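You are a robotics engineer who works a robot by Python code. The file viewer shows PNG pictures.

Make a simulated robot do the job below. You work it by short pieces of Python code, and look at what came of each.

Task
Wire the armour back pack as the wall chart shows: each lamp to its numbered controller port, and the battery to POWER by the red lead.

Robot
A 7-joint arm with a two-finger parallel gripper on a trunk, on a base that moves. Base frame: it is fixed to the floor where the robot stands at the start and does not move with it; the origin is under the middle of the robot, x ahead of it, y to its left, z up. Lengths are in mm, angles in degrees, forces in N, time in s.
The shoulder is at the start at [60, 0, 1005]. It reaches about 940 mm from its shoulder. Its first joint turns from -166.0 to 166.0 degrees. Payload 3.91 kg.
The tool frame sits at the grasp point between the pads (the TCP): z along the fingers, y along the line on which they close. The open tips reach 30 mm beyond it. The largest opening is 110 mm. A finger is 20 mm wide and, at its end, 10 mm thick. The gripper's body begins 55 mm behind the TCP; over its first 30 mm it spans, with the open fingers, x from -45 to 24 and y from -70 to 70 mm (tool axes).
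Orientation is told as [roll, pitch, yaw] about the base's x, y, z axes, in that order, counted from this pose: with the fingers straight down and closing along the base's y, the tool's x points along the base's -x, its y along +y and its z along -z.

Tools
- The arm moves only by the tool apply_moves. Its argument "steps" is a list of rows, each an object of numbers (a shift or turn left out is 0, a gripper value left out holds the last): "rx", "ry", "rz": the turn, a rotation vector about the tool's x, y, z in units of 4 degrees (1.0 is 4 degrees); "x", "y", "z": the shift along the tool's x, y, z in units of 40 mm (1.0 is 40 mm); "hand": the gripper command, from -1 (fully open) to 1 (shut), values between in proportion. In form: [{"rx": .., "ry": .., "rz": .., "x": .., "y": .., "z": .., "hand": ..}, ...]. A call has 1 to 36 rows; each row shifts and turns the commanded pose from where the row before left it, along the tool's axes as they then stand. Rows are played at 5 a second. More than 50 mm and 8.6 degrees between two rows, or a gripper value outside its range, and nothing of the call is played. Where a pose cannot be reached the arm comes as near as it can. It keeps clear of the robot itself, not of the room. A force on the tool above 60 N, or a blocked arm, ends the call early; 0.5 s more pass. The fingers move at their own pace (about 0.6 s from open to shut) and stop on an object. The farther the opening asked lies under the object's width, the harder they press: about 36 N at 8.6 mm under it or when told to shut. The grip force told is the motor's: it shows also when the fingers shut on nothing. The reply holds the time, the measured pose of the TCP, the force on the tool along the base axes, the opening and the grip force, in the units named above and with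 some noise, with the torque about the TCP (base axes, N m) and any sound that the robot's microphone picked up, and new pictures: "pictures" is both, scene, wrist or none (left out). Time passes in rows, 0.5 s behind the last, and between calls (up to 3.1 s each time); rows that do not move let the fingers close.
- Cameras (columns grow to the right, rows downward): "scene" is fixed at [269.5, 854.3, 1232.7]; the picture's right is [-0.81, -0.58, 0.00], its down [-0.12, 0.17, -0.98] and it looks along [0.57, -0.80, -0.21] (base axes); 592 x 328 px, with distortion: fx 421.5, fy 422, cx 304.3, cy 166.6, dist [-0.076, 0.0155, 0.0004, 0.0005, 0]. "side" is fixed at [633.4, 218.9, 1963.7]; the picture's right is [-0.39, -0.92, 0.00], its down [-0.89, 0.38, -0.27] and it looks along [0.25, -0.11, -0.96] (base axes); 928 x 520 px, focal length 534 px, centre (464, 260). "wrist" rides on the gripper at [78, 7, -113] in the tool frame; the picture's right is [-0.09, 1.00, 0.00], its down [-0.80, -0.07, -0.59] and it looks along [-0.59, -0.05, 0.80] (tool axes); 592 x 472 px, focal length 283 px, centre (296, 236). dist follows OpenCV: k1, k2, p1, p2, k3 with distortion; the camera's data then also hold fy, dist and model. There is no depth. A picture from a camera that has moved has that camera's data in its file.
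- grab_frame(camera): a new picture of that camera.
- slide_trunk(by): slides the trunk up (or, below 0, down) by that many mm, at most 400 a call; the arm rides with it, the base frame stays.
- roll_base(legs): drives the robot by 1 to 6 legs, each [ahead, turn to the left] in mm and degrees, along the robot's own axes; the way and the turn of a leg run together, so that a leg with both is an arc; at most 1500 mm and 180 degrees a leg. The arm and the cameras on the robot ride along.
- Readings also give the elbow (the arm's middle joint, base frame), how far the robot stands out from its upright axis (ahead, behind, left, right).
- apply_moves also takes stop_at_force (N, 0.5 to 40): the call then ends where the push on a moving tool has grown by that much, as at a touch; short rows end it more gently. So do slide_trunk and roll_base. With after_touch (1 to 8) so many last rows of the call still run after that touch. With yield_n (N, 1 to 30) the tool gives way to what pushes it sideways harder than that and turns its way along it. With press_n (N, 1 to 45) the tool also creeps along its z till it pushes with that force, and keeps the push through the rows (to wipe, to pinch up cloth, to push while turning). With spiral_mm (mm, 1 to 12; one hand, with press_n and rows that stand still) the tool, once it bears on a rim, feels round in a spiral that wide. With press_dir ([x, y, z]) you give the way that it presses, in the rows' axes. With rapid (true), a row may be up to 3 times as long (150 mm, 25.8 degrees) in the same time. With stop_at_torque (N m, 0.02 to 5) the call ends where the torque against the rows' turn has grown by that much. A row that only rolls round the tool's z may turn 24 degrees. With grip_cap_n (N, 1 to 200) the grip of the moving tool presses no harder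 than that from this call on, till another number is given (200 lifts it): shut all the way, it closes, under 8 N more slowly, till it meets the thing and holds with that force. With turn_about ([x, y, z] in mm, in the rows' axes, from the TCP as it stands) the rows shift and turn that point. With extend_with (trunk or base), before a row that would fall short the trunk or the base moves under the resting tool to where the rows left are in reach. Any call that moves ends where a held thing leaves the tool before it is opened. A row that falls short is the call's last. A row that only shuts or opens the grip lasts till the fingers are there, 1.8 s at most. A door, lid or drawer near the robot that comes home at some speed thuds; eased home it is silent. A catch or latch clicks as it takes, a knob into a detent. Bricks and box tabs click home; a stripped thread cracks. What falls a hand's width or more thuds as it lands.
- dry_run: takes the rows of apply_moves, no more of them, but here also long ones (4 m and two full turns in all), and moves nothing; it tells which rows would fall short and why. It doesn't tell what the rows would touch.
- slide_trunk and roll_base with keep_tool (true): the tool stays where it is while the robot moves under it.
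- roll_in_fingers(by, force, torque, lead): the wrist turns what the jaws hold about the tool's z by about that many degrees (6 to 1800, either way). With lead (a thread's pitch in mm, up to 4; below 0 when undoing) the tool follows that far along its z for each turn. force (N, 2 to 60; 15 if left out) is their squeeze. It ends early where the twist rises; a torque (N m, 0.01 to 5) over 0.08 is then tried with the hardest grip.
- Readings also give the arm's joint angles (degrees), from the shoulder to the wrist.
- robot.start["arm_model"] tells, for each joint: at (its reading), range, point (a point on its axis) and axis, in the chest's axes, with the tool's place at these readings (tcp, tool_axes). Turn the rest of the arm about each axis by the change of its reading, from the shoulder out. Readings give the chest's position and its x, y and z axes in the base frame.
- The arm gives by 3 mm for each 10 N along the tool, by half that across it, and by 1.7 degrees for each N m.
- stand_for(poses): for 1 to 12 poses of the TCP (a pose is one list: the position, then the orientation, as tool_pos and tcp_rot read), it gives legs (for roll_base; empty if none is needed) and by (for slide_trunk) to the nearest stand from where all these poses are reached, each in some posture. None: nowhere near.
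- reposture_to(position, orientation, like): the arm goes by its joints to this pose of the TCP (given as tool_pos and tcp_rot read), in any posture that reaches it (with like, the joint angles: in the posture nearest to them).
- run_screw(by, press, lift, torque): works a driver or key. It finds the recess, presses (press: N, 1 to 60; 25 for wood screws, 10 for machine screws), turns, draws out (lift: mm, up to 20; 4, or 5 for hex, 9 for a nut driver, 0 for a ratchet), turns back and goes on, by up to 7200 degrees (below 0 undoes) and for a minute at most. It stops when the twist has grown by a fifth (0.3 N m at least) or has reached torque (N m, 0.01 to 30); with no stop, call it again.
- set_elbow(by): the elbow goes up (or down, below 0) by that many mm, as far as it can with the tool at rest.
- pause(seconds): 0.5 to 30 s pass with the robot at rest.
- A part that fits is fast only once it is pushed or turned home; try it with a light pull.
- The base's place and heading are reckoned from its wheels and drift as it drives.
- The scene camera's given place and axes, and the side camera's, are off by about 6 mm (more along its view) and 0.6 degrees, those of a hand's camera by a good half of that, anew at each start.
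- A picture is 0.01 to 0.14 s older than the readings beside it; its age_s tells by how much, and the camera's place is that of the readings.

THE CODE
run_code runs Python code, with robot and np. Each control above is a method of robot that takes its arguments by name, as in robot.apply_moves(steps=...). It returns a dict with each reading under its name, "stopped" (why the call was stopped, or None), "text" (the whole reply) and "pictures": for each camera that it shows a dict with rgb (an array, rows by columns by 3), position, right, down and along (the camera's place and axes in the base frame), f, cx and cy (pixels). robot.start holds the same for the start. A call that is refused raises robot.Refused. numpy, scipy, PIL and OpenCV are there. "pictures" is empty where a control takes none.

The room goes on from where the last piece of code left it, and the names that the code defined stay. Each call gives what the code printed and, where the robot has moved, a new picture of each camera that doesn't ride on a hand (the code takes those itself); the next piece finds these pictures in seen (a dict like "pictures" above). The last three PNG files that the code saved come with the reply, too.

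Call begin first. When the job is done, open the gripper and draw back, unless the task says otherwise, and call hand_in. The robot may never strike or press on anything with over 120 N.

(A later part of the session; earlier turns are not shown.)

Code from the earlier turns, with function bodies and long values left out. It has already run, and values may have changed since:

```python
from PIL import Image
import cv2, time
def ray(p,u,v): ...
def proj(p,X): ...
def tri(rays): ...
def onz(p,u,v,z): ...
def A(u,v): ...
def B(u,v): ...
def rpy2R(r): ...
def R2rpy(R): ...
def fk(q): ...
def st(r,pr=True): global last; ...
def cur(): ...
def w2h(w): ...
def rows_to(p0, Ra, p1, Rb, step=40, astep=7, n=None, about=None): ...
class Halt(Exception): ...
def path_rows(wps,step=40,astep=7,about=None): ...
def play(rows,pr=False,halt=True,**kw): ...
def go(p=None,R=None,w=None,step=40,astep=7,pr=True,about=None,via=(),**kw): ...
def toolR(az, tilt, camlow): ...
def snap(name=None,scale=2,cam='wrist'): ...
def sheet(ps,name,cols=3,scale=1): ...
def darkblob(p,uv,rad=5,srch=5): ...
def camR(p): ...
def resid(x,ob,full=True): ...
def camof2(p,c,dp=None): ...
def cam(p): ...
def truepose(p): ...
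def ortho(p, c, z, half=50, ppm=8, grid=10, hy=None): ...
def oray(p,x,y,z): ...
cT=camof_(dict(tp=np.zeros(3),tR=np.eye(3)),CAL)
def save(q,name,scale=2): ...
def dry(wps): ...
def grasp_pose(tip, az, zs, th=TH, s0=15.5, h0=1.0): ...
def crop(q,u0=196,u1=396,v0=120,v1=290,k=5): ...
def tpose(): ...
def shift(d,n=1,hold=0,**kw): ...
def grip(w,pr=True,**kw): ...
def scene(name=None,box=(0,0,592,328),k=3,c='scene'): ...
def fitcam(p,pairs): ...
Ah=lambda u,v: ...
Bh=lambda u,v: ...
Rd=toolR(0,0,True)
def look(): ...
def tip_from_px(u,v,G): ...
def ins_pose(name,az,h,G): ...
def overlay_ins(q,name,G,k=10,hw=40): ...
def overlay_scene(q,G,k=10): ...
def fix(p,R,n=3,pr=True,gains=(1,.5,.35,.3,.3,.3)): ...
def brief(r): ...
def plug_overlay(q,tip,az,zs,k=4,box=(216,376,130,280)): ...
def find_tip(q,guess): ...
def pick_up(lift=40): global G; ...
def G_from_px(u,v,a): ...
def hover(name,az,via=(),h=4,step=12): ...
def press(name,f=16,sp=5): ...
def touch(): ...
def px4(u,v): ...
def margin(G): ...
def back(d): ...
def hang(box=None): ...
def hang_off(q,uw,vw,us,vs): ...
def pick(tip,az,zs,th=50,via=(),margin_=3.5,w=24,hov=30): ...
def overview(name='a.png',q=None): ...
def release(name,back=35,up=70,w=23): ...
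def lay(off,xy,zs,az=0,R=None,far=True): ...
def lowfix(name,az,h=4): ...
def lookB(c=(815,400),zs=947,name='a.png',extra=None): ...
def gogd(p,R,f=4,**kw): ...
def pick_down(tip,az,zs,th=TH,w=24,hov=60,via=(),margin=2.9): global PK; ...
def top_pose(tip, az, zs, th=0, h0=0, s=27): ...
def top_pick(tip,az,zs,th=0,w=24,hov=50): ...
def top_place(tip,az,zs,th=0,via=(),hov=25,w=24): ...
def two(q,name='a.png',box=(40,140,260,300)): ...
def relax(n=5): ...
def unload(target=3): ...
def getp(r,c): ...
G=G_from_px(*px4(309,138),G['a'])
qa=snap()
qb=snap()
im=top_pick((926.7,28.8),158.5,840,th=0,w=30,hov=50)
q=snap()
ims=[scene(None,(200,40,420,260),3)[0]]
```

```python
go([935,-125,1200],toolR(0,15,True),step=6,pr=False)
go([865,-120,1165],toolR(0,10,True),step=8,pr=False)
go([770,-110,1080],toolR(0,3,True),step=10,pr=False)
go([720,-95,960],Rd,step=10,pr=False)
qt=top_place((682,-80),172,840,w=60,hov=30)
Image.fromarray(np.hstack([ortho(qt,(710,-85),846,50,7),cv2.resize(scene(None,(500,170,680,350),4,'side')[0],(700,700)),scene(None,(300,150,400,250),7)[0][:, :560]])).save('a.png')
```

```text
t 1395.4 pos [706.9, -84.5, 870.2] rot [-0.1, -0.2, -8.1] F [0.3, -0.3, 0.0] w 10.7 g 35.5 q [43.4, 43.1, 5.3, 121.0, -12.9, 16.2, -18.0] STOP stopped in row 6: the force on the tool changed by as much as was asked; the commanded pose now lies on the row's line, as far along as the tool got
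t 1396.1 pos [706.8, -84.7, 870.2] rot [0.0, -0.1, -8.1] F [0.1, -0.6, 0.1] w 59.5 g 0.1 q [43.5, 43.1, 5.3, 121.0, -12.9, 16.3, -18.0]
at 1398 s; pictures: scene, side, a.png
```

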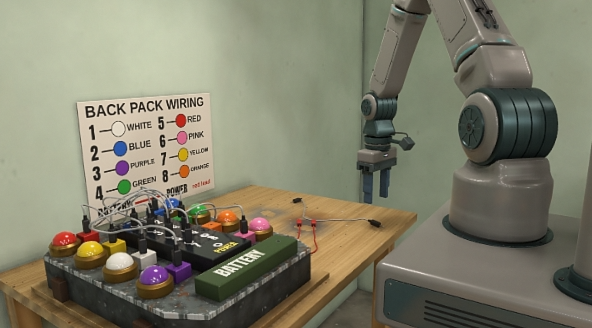

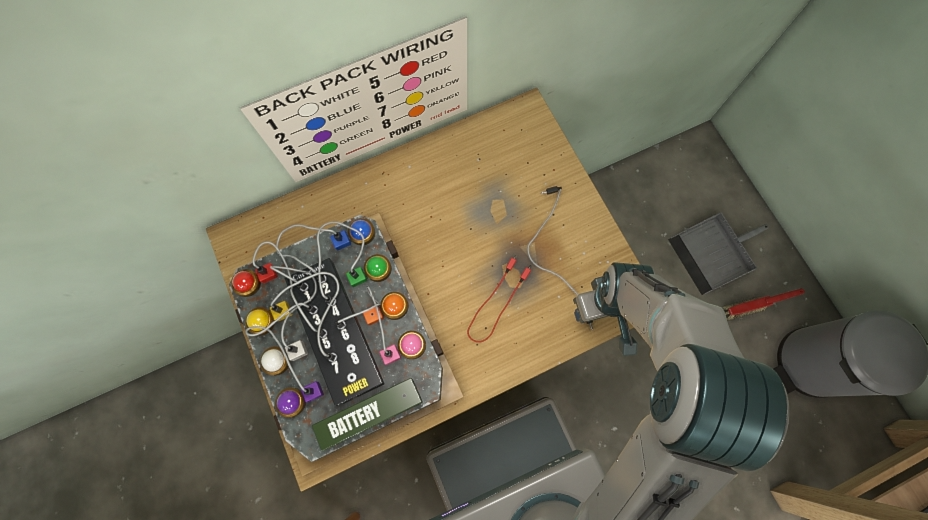

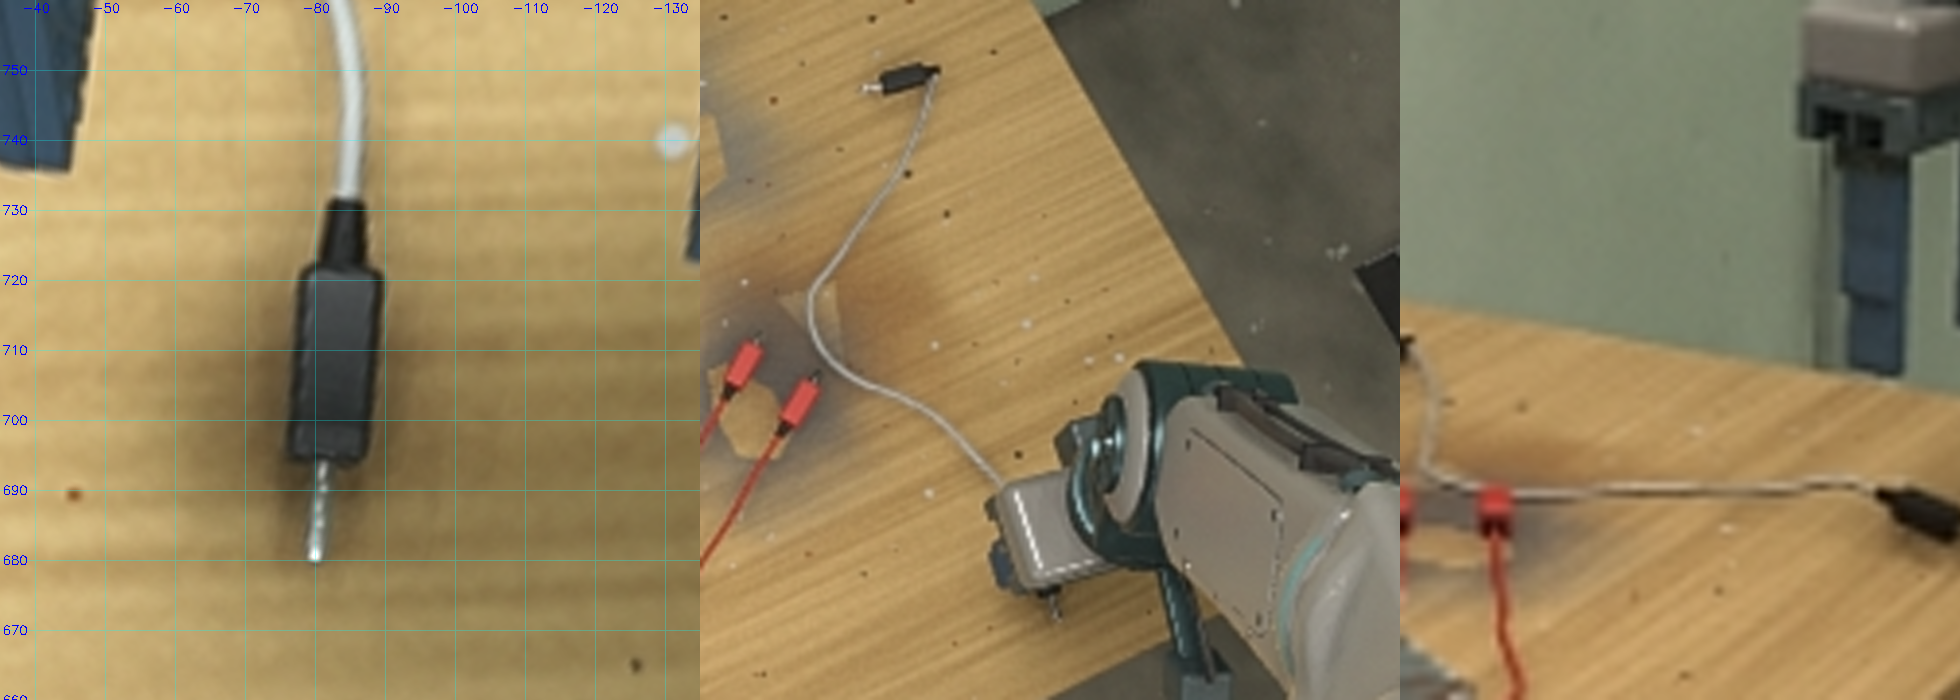

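```python
im=pick((680,-80),175,840,th=54,via=[([730,-85,950],toolR(174,25,False))],margin_=3.5)
qn=PK['q']
Image.fromarray(np.hstack([im,cv2.resize(scene(None,(320,150,440,260),5)[0],(640,600))])).save('a.png')
```

```text
fix err [-0.15 -2.3   1.23] 0.19 q [28.5, 65.7, -0.8, 81.2, -17.9, 84.8, -12.7]
t 1408.2 pos [726.9, -86.9, 865.5] rot [-0.4, 53.9, -5.2] F [0.6, -0.2, 0.4] w 23.6 g 0.1 q [28.4, 67.2, -0.9, 80.2, -17.9, 84.4, -12.6] STOP stopped in row 12: the force on the tool changed by as much as was asked; the commanded pose now lies on the row's line, as far along as the tool got
 touch True corner h 0.8 d [-0.02 -1.08  0.82]
at 1409 s; pictures: scene, side, a.png
```

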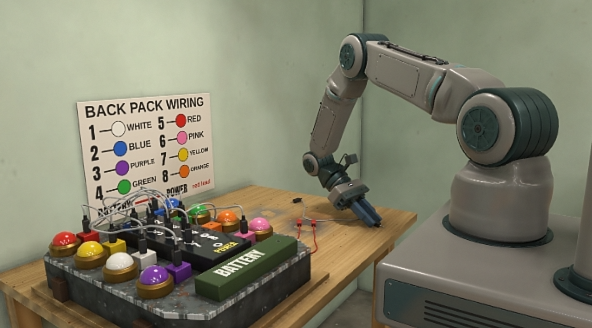

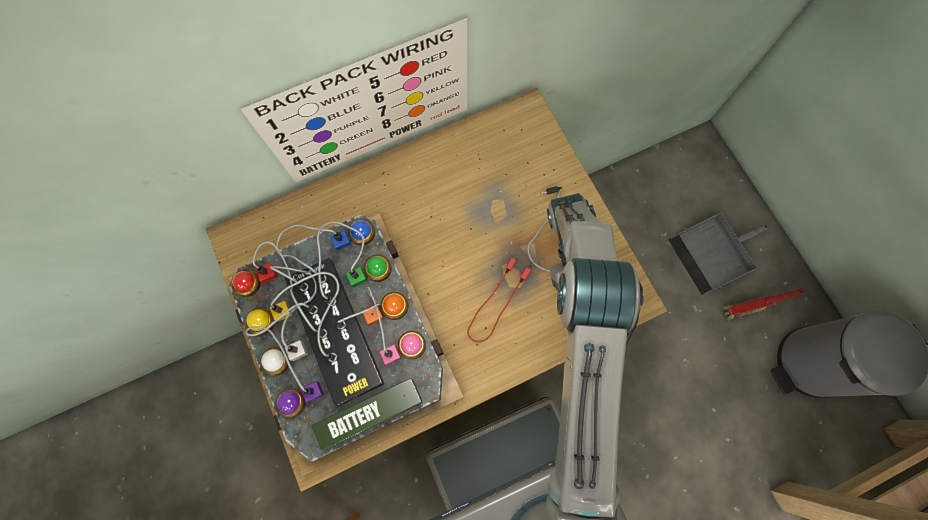

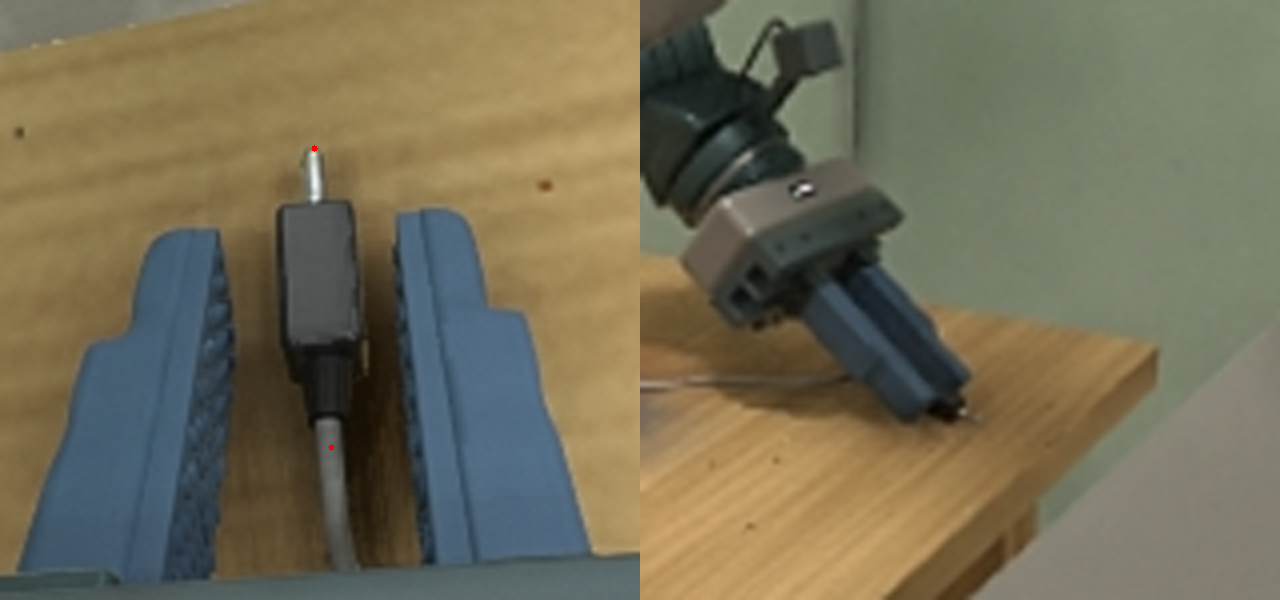

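```python
def tri_plug(qt,qn,xy_t,xy_b,uv_t,uv_b,z=846.):
    Xs=[]
    for xy,uv in ((xy_t,uv_t),(xy_b,uv_b)):
        u=proj(cam(qt),[xy[0],xy[1],z]);X,e=tri([ray(cam(qt),*u),ray(cam(qn),*px4(*uv))]);print(X.round(1),np.round(e,2));Xs.append(X)
    tp,tR=truepose(qn);tt=tR.T@(Xs[0]-tp);aa=tR.T@(Xs[0]-Xs[1]);print('len',np.linalg.norm(aa));aa[1]=0;aa/=np.linalg.norm(aa)
    PK['tip']=tt;PK['a']=aa
    print('margin',margin(dict(tip=tt,a=aa)),'phi',np.degrees(np.arctan2(aa[0],aa[2])))
tri_plug(qt,qn,(679.8,-80),(731.5,-84.5),(313,149),(329,418))
ims=pick_up(40);sheet(ims,'a.png',2)
```

```text
[679.9 -80.1 845.6] [0.11 0.11]
[727.  -83.7 855.1] [0.13 0.13]
len 48.213901836896525
margin 5.7573986092088205 phi 24.764227442695066
t 1409.3 pos [724.6, -85.6, 865.8] rot [-0.4, 53.9, -5.2] F [-0.3, 0.4, -0.1] w 11.0 g 36.4 q [28.5, 67.1, -0.9, 80.5, -17.9, 84.1, -12.5]  
{'tip': array([10.32,  1.1 , 49.77]), 'a': array([0.42, 0.  , 0.91])} [292.69 166.85] w 11.0
at 1411 s; pictures: scene, side, a.png
```

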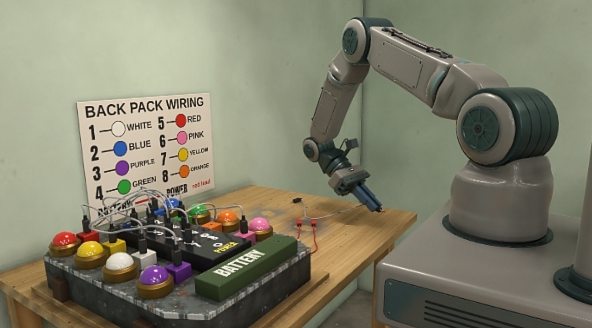

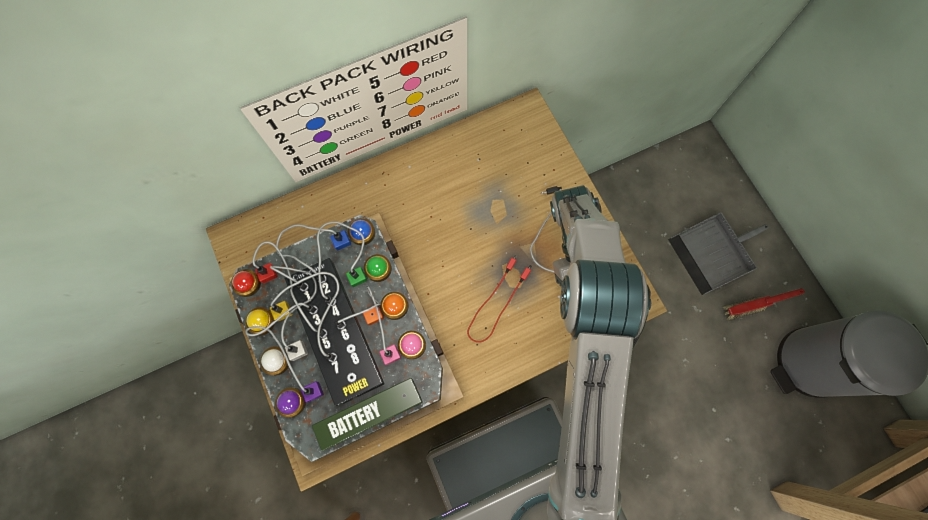

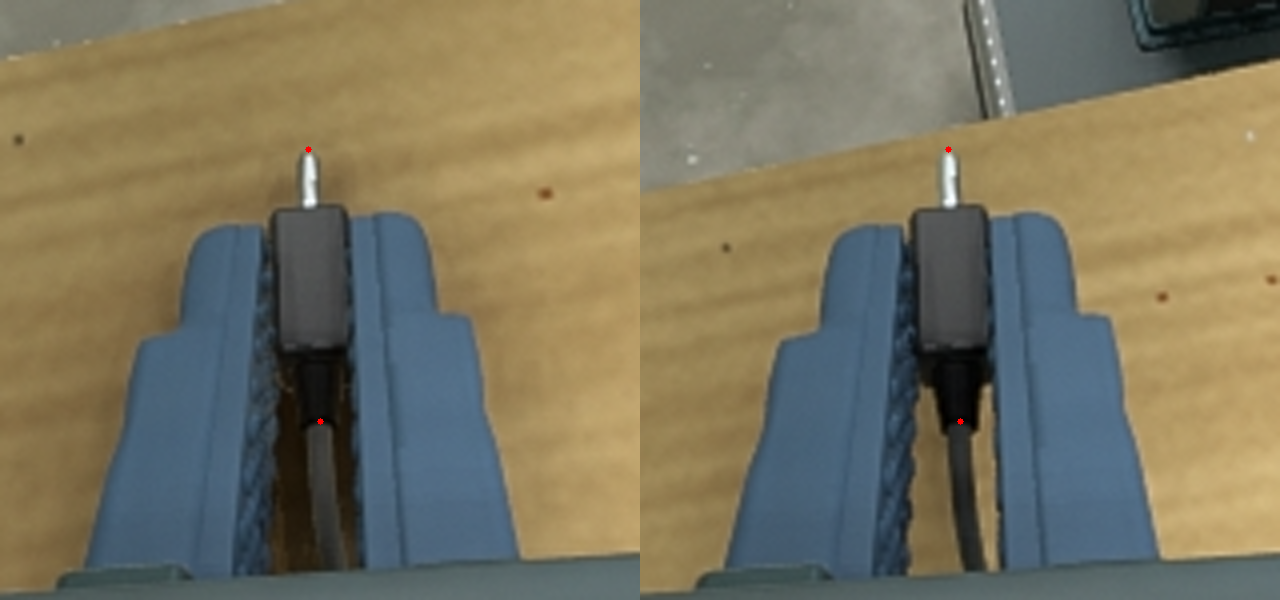

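```python
G['tip']=G['tip']+np.array([-0.6,0,-0.6]);print(proj(cT,G['tip']),px4(308,153),margin(G))
go([800,-110,1050],toolR(178,25,False),step=15,astep=4,pr=False)
go([880,-120,1220],Rd,step=15,astep=4,pr=False)
go([860,-90,1300],Rd,step=10,pr=False)
go([770,175,1290],Rd,step=12)
q,im=hang();Image.fromarray(im).save('a.png')
```

```text
[292.78 168.14] (292.5, 167.75) 4.96124395907664
t 1424.6 pos [771.5, 175.7, 1291.6] rot [-0.2, -0.1, 0.1] F [-0.2, -1.1, -0.8] w 11.0 g 36.3 q [17.5, 1.2, 16.9, 100.2, -0.6, 78.6, 0.4]
at 1428 s; pictures: scene, side, a.png
```

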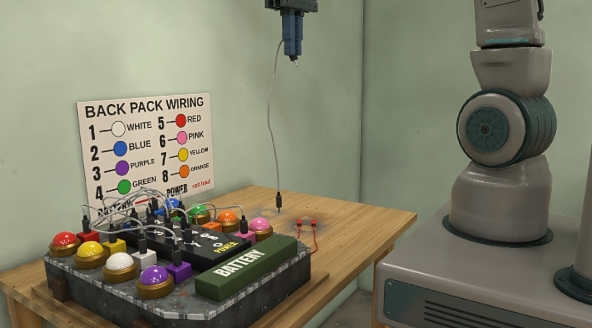

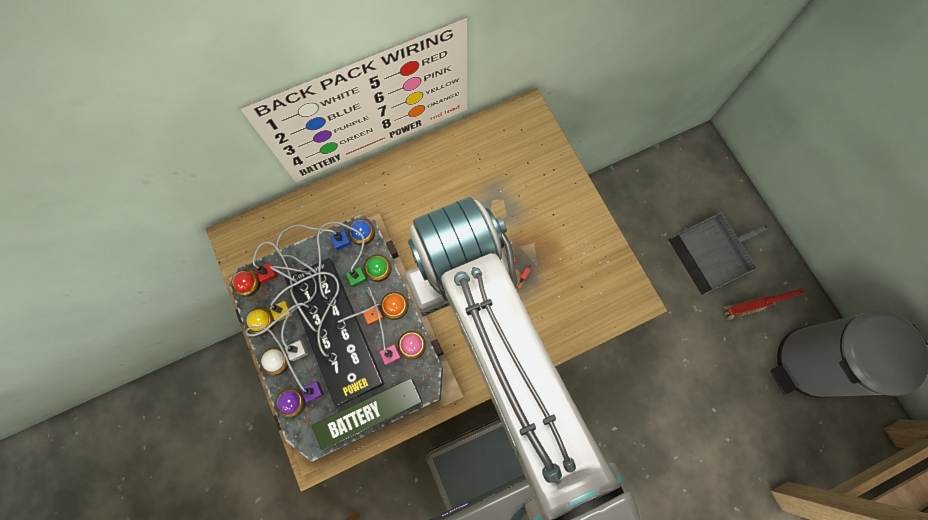

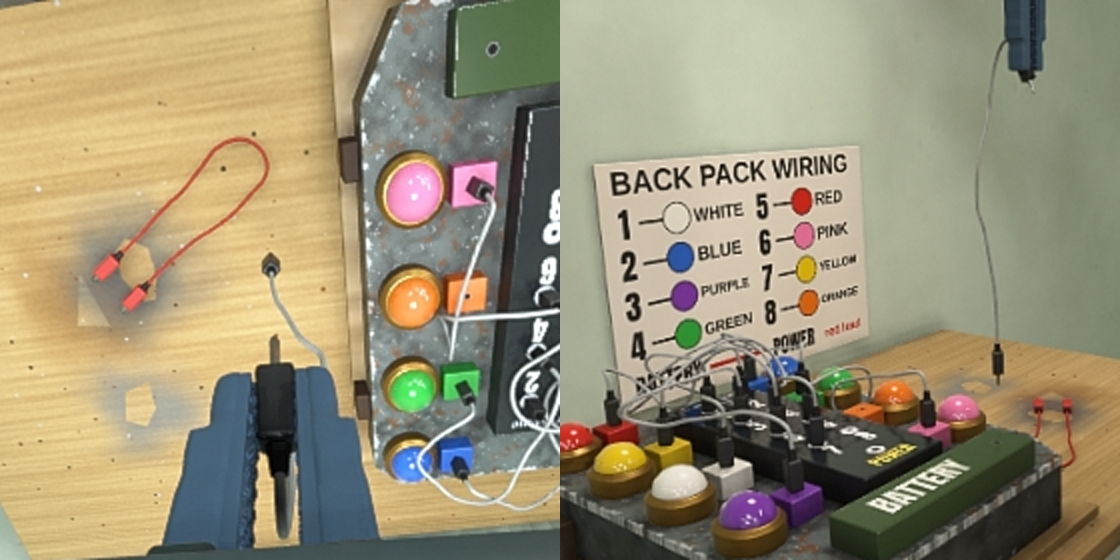

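```python
off=hang_off(q,271,264,998,360)
q=lay(off,(798,165),840,az=-22)
print(cur()[0])
Image.fromarray(np.hstack([ortho(q,(850,150),846,100,3.5,20),cv2.resize(scene(None,(180,60,380,260),4)[0],(700,700),interpolation=cv2.INTER_AREA)])).save('a.png')
```

```text
B [820.77 163.9  955.85] [0.2 0.2] off [  50.53  -10.5  -361.52]
[ 904.   112.9 1110.9]
at 1445 s; pictures: scene, side, a.png
```

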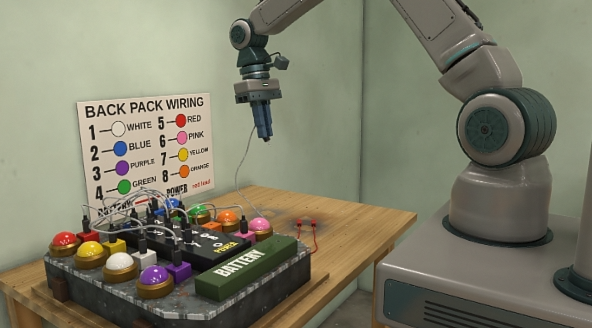

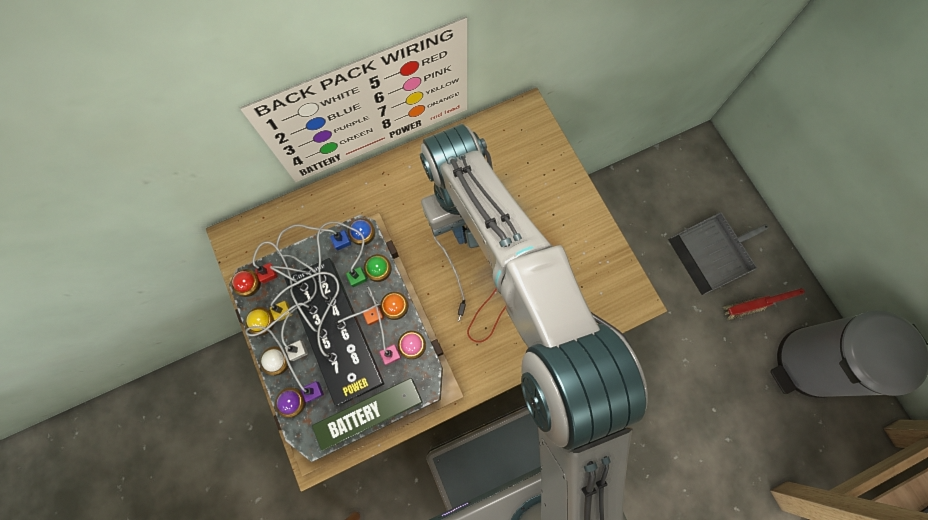

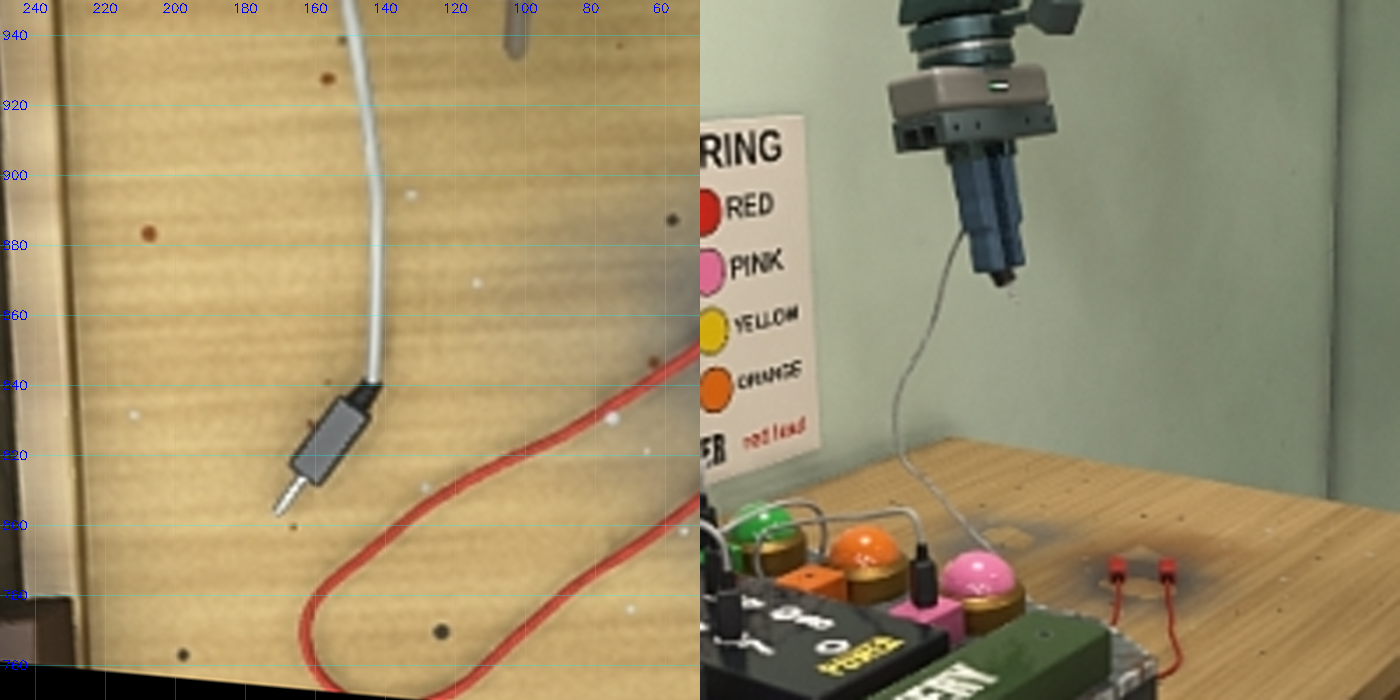

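```python
pi_,Ri=ins_pose('orange',-40,4,G)
o=np.array([-22,18,0.])
go(pi_+o+[0,0,75],Ri,via=[([900,190,1090],toolR(0,0,True)),([860,290,1085],toolR(-25,15,True))],step=8,astep=3,pr=False)
qa=overview('a.png')
```

```text
at 1453 s; pictures: scene, side, a.png
```

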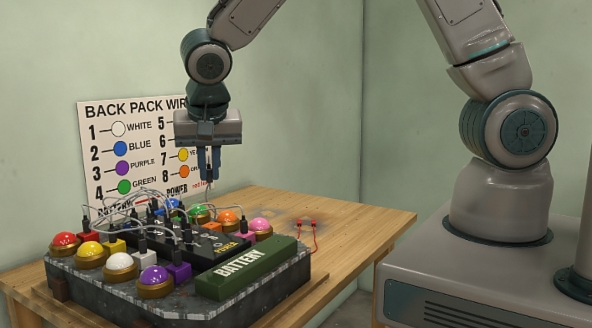

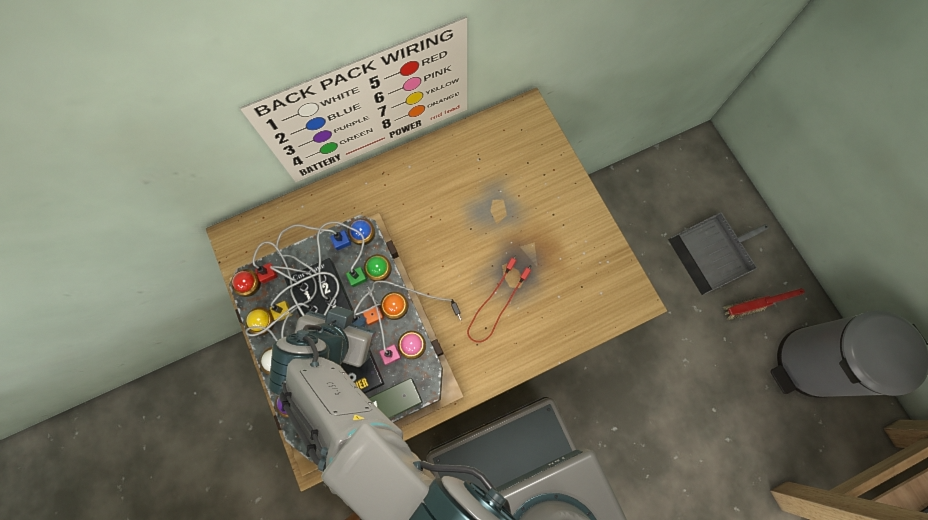

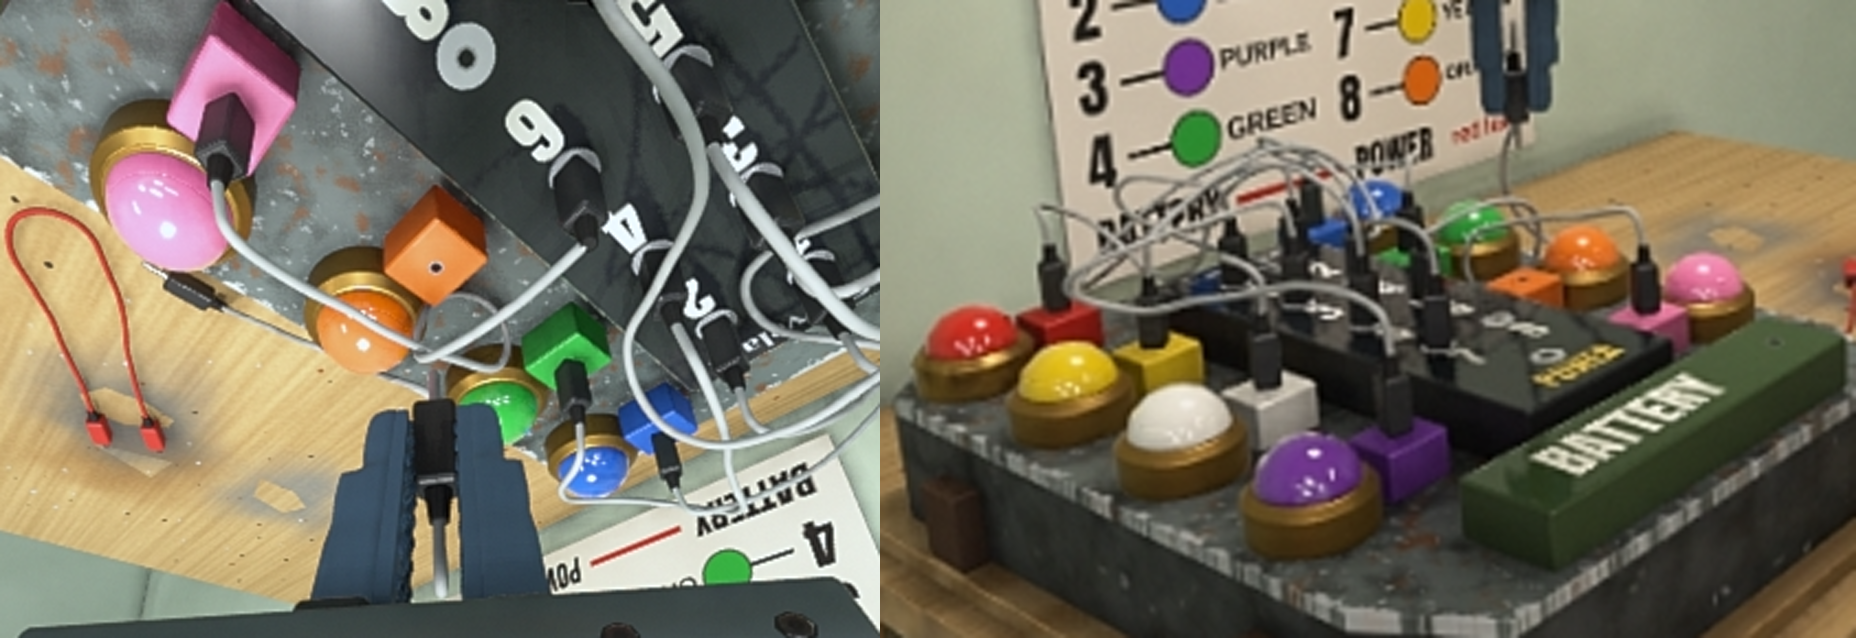

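```python
gogd(pi_+o+[0,0,6],Ri,step=5)
gogd(pi_+[0,0,3],Ri,step=4)
q=fix(pi_,Ri,n=3)
sheet([overlay_ins(q,'orange',G,6),overlay_scene(q,G,6)],'a.png',2)
qa=overview('b.png')
```

```text
fix err [1.09 1.14 0.21] 0.3 q [-31.8, 33.3, -7.3, 112.5, -39.3, 30.4, 101.0]
 tip-hole [1.19 1.27 4.21]
at 1461 s; pictures: scene, side, a.png, b.png
```

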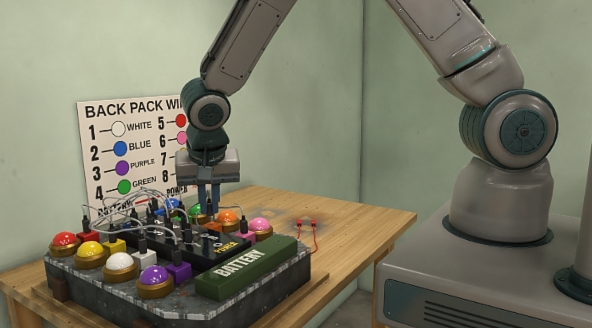

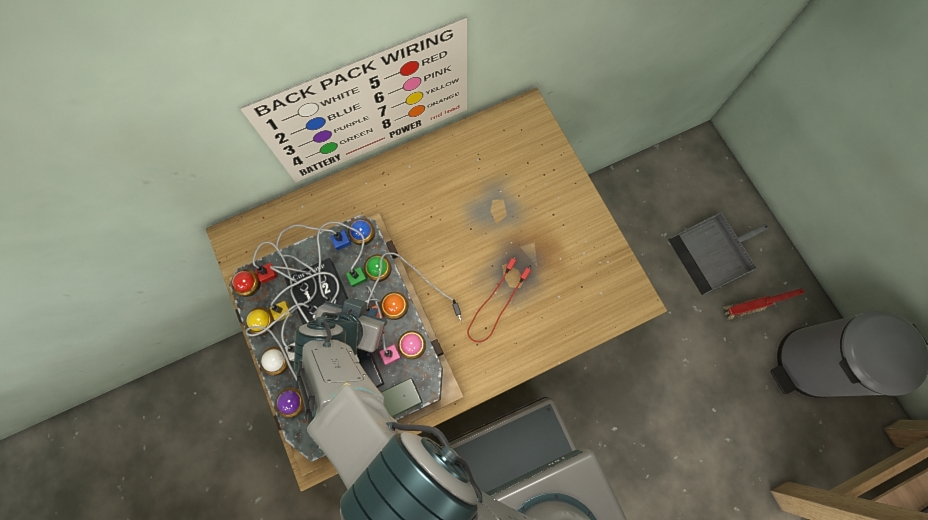

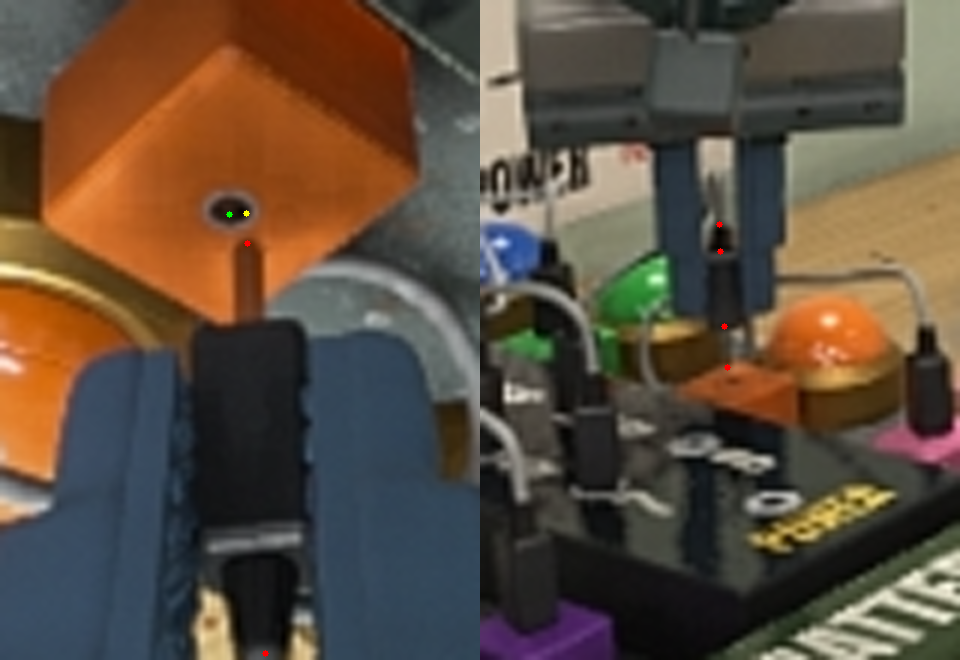

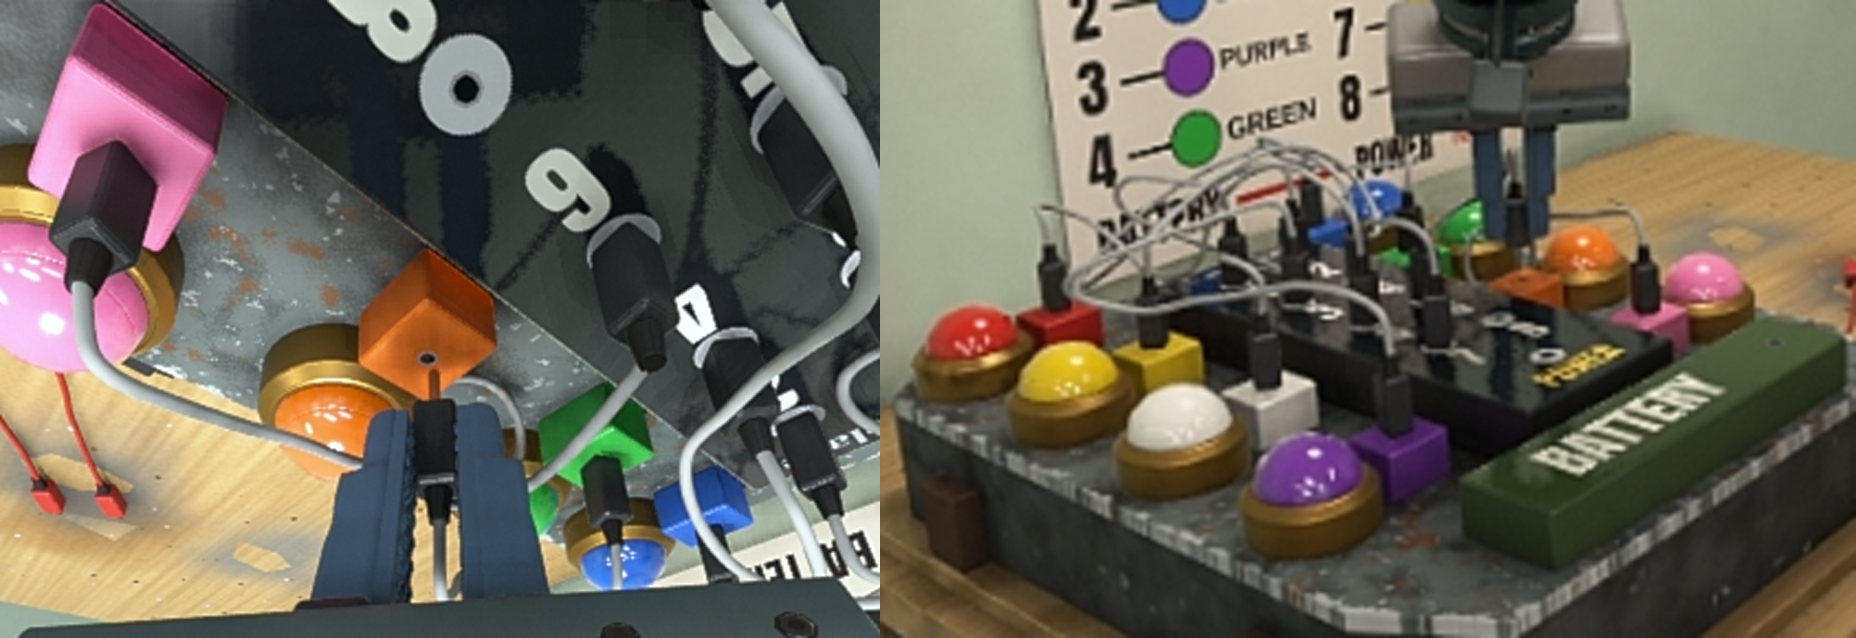

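```python
shift((-1.3,-1.3,-1.0))
r=press('orange')
```

```text
t 1465.3 pos [855.3, 330.3, 974.7] rot [0.2, -26.5, -40.0] F [-0.4, 0.3, 0.4] w 11.0 g 35.7 q [-35.7, 35.7, -11.1, 113.6, -42.6, 27.2, 105.8] STOP stopped in row 10: it sank and bears again, or is held from two sides; the commanded pose is now the measured one
['force: [-0.4, 0.3, 0.4]', 'mean force: [0.08, 0.23, 5.57]', 'torque: [-0.02, 0.0, -0.02]', 'gripper_width: 11.0', 'grip_force: 35.7', 'the tool went since the first touch: [-0.9, 1.0, -9.7]', 'heard: snap', 'stopped in row 10: it sank and bears again, or is held from two sides; the commanded pose is now the measured one']
 tip-hole [ -0.86  -0.76 -14.4 ]
at 1466 s; pictures: scene, side, b.png
```

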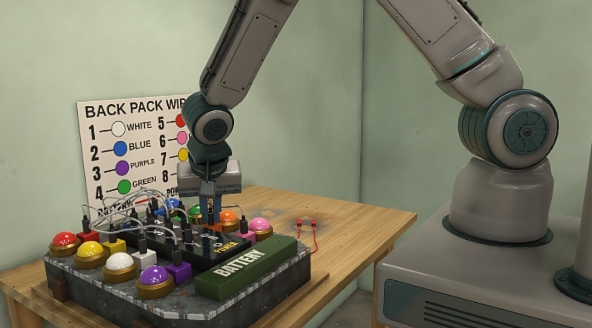

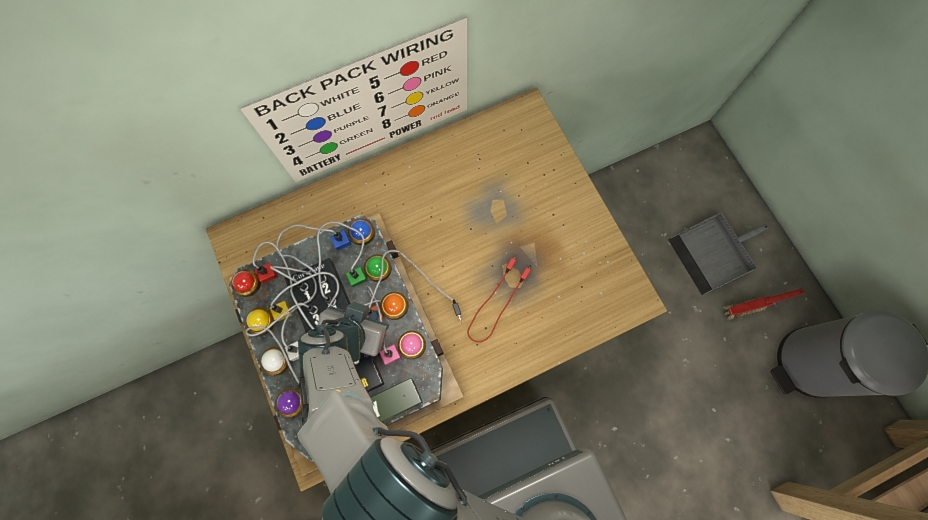

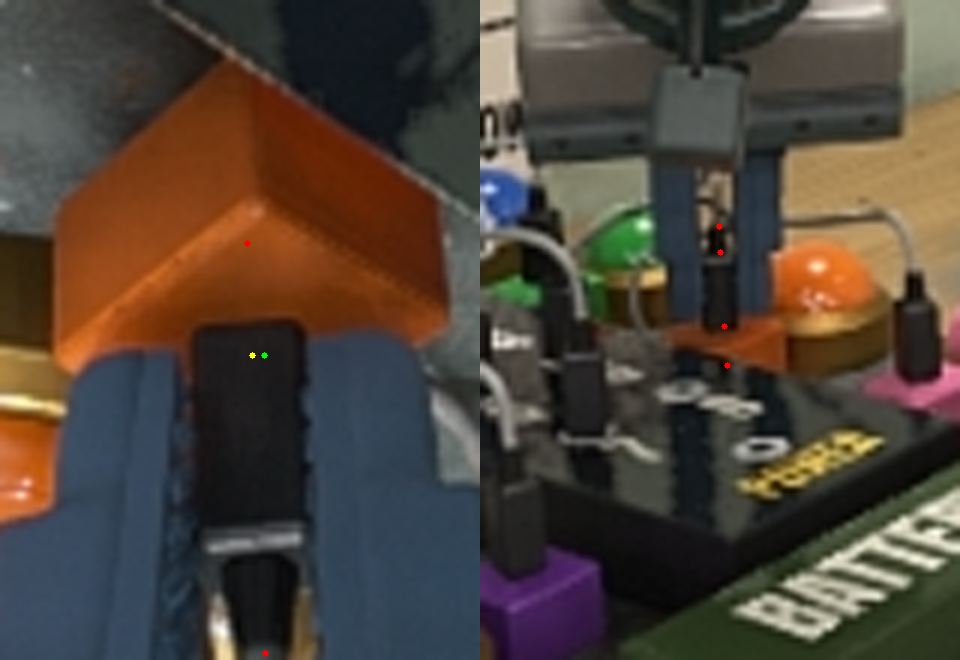

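```python
q=release('orange',up=90,w=21)
go([850,190,1120],Rd,step=20,pr=False);qa=snap()
go([850,165,1000],Rd,step=15,pr=False,stop_at_force=4);qb=snap()
sheet([ortho(qa,(825,165),846,40,7.5),ortho(qb,(825,165),846,40,7.5),cv2.resize(qa['rgb'][0:290,151:441],(600,600),interpolation=cv2.INTER_CUBIC)],'a.png',3)
```

```text
pull [0.4, 0.7, 0.3] [-1.7, 0.6, -2.9] [ -0.3  -1.2 -14.1] []
at 1484 s; pictures: scene, side, a.png
```

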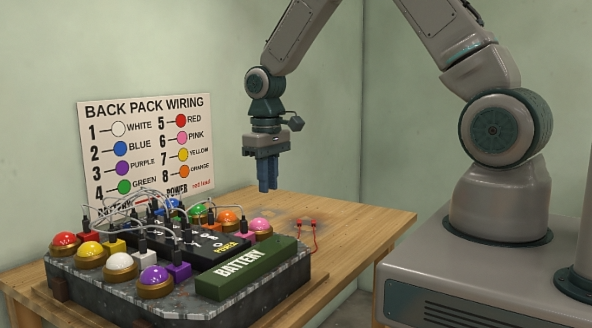

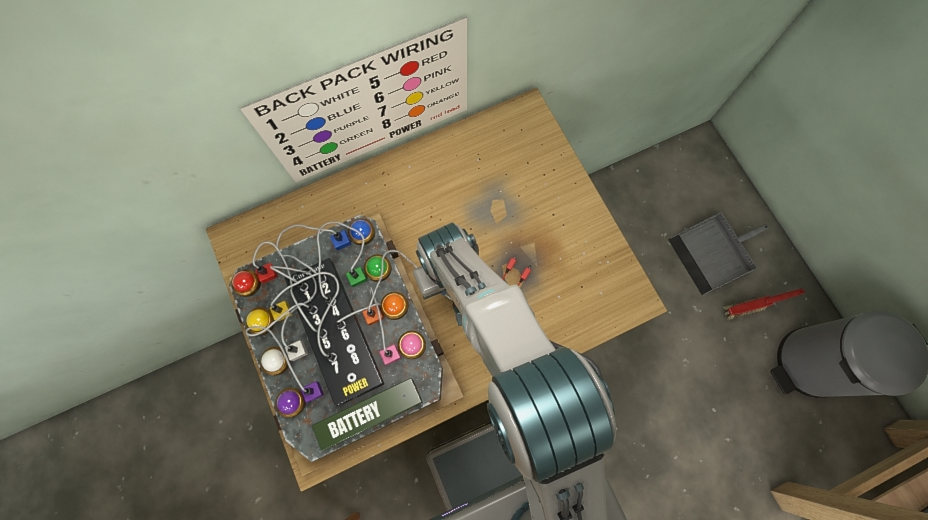

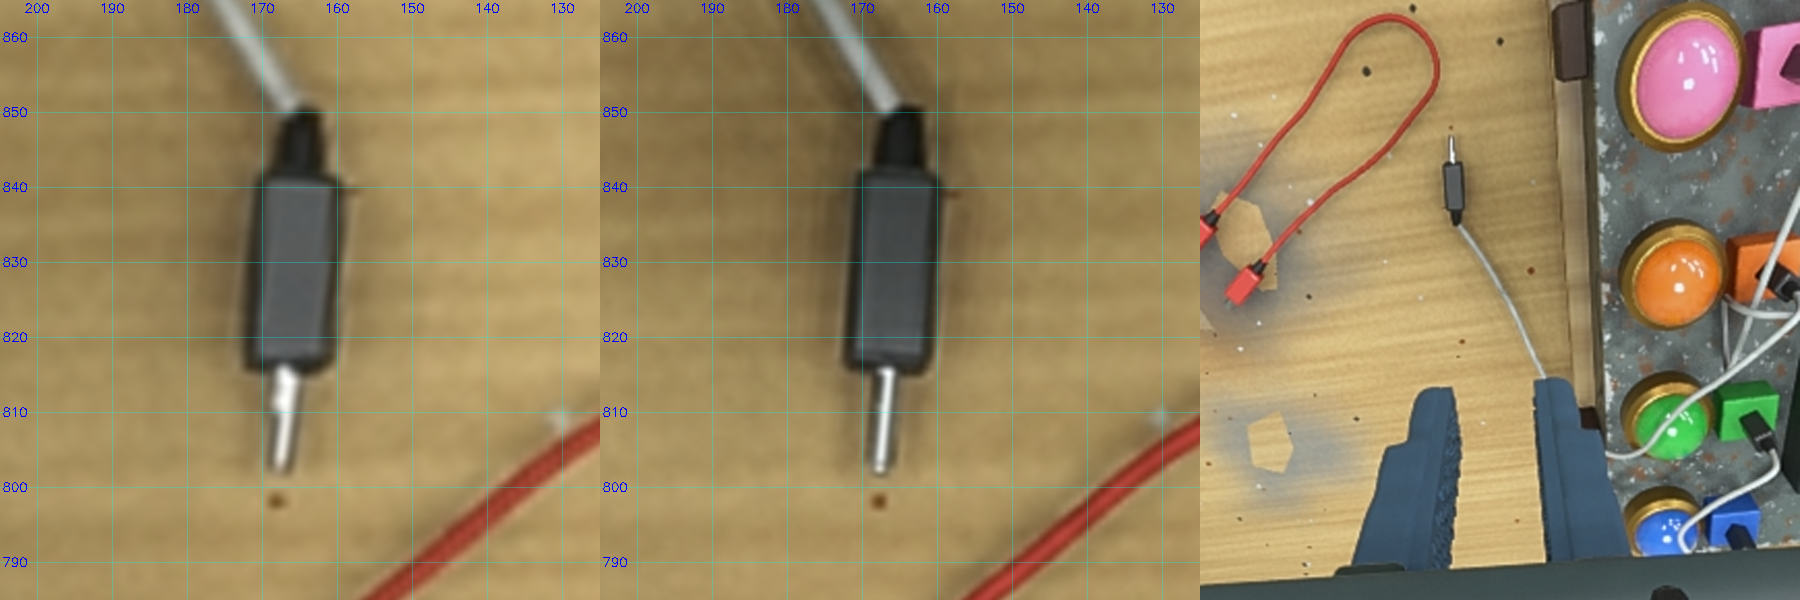

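```python
try:
    im=pick((802,167.6),175,840,th=54,via=[([860,160,980],toolR(176,25,False))],margin_=4.5)
    Image.fromarray(np.hstack([im,cv2.resize(scene(None,(200,140,320,250),5)[0],(640,600))])).save('a.png')
except Halt as e: print(e)
```

```text
fix err [ 1.11 -0.56  0.31] 0.25 q [6.6, 72.3, 5.9, 64.8, -2.4, 96.9, 5.1]
t 1493.6 pos [849.1, 162.2, 866.7] rot [-0.1, 53.9, -5.0] F [0.3, -1.6, 1.0] w 23.9 g 0.0 q [6.5, 73.9, 5.9, 63.8, -2.4, 96.4, 5.0] STOP stopped in row 11: the force on the tool changed by as much as was asked; the commanded pose now lies on the row's line, as far along as the tool got
 touch True corner h -0.13 d [-0.06  0.66 -0.1 ]
at 1494 s; pictures: scene, side, a.png
```

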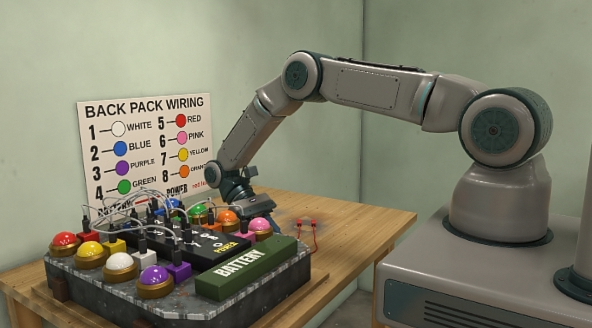

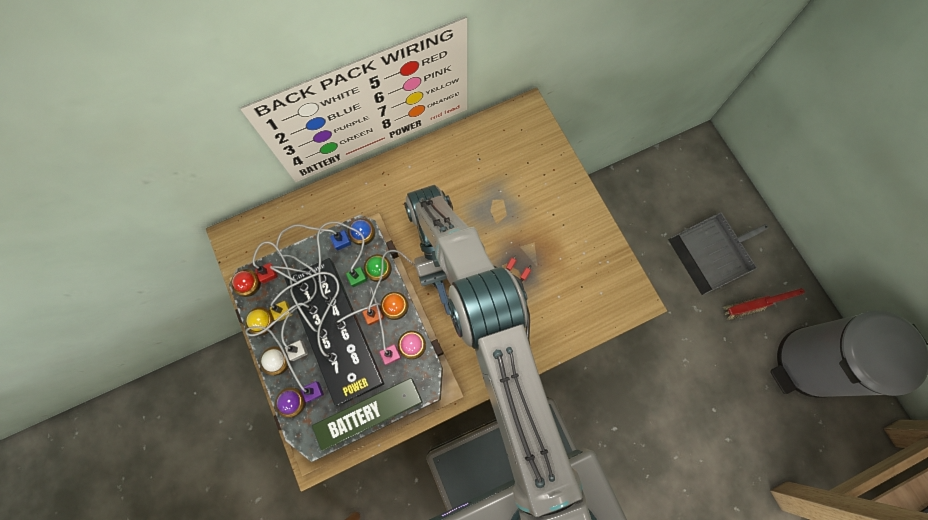

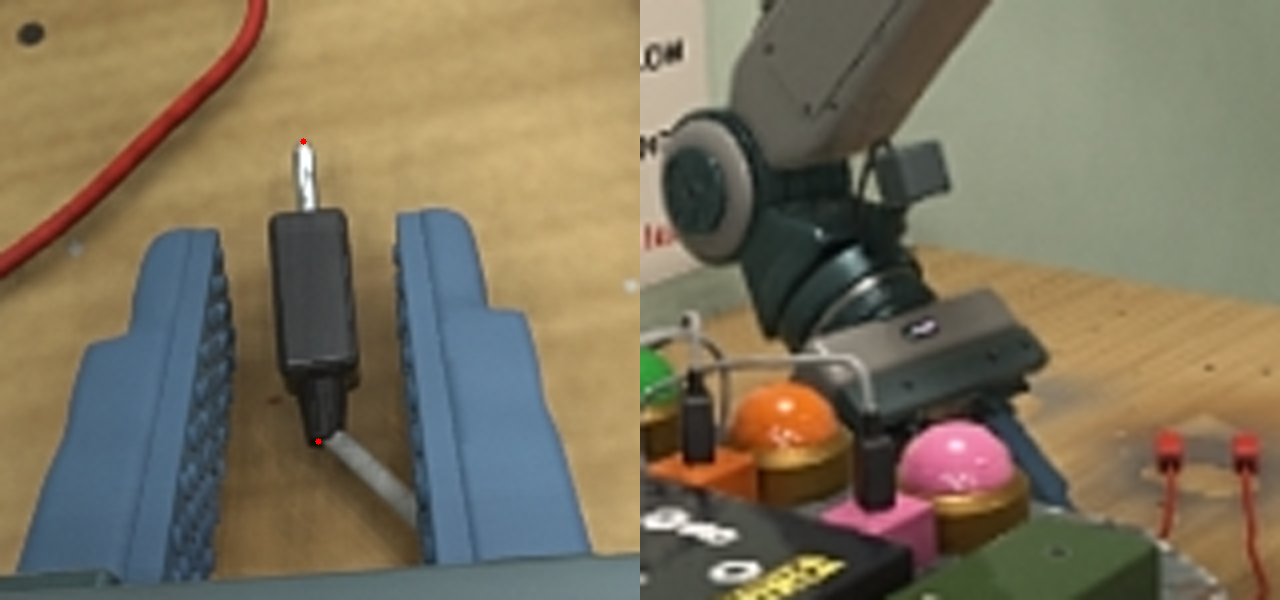

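```python
ims=pick_up(40);sheet(ims,'a.png',2)
```

```text
t 1494.6 pos [850.1, 162.9, 866.1] rot [0.0, 53.9, -5.5] F [-0.1, 0.3, 0.7] w 10.6 g 35.8 q [6.6, 74.0, 5.9, 63.5, -2.1, 96.6, 5.3]  
{'tip': array([11.79,  1.1 , 49.57]), 'a': array([0.59, 0.  , 0.81])} [292.46 164.72] w 10.6
at 1496 s; pictures: scene, side, a.png
```

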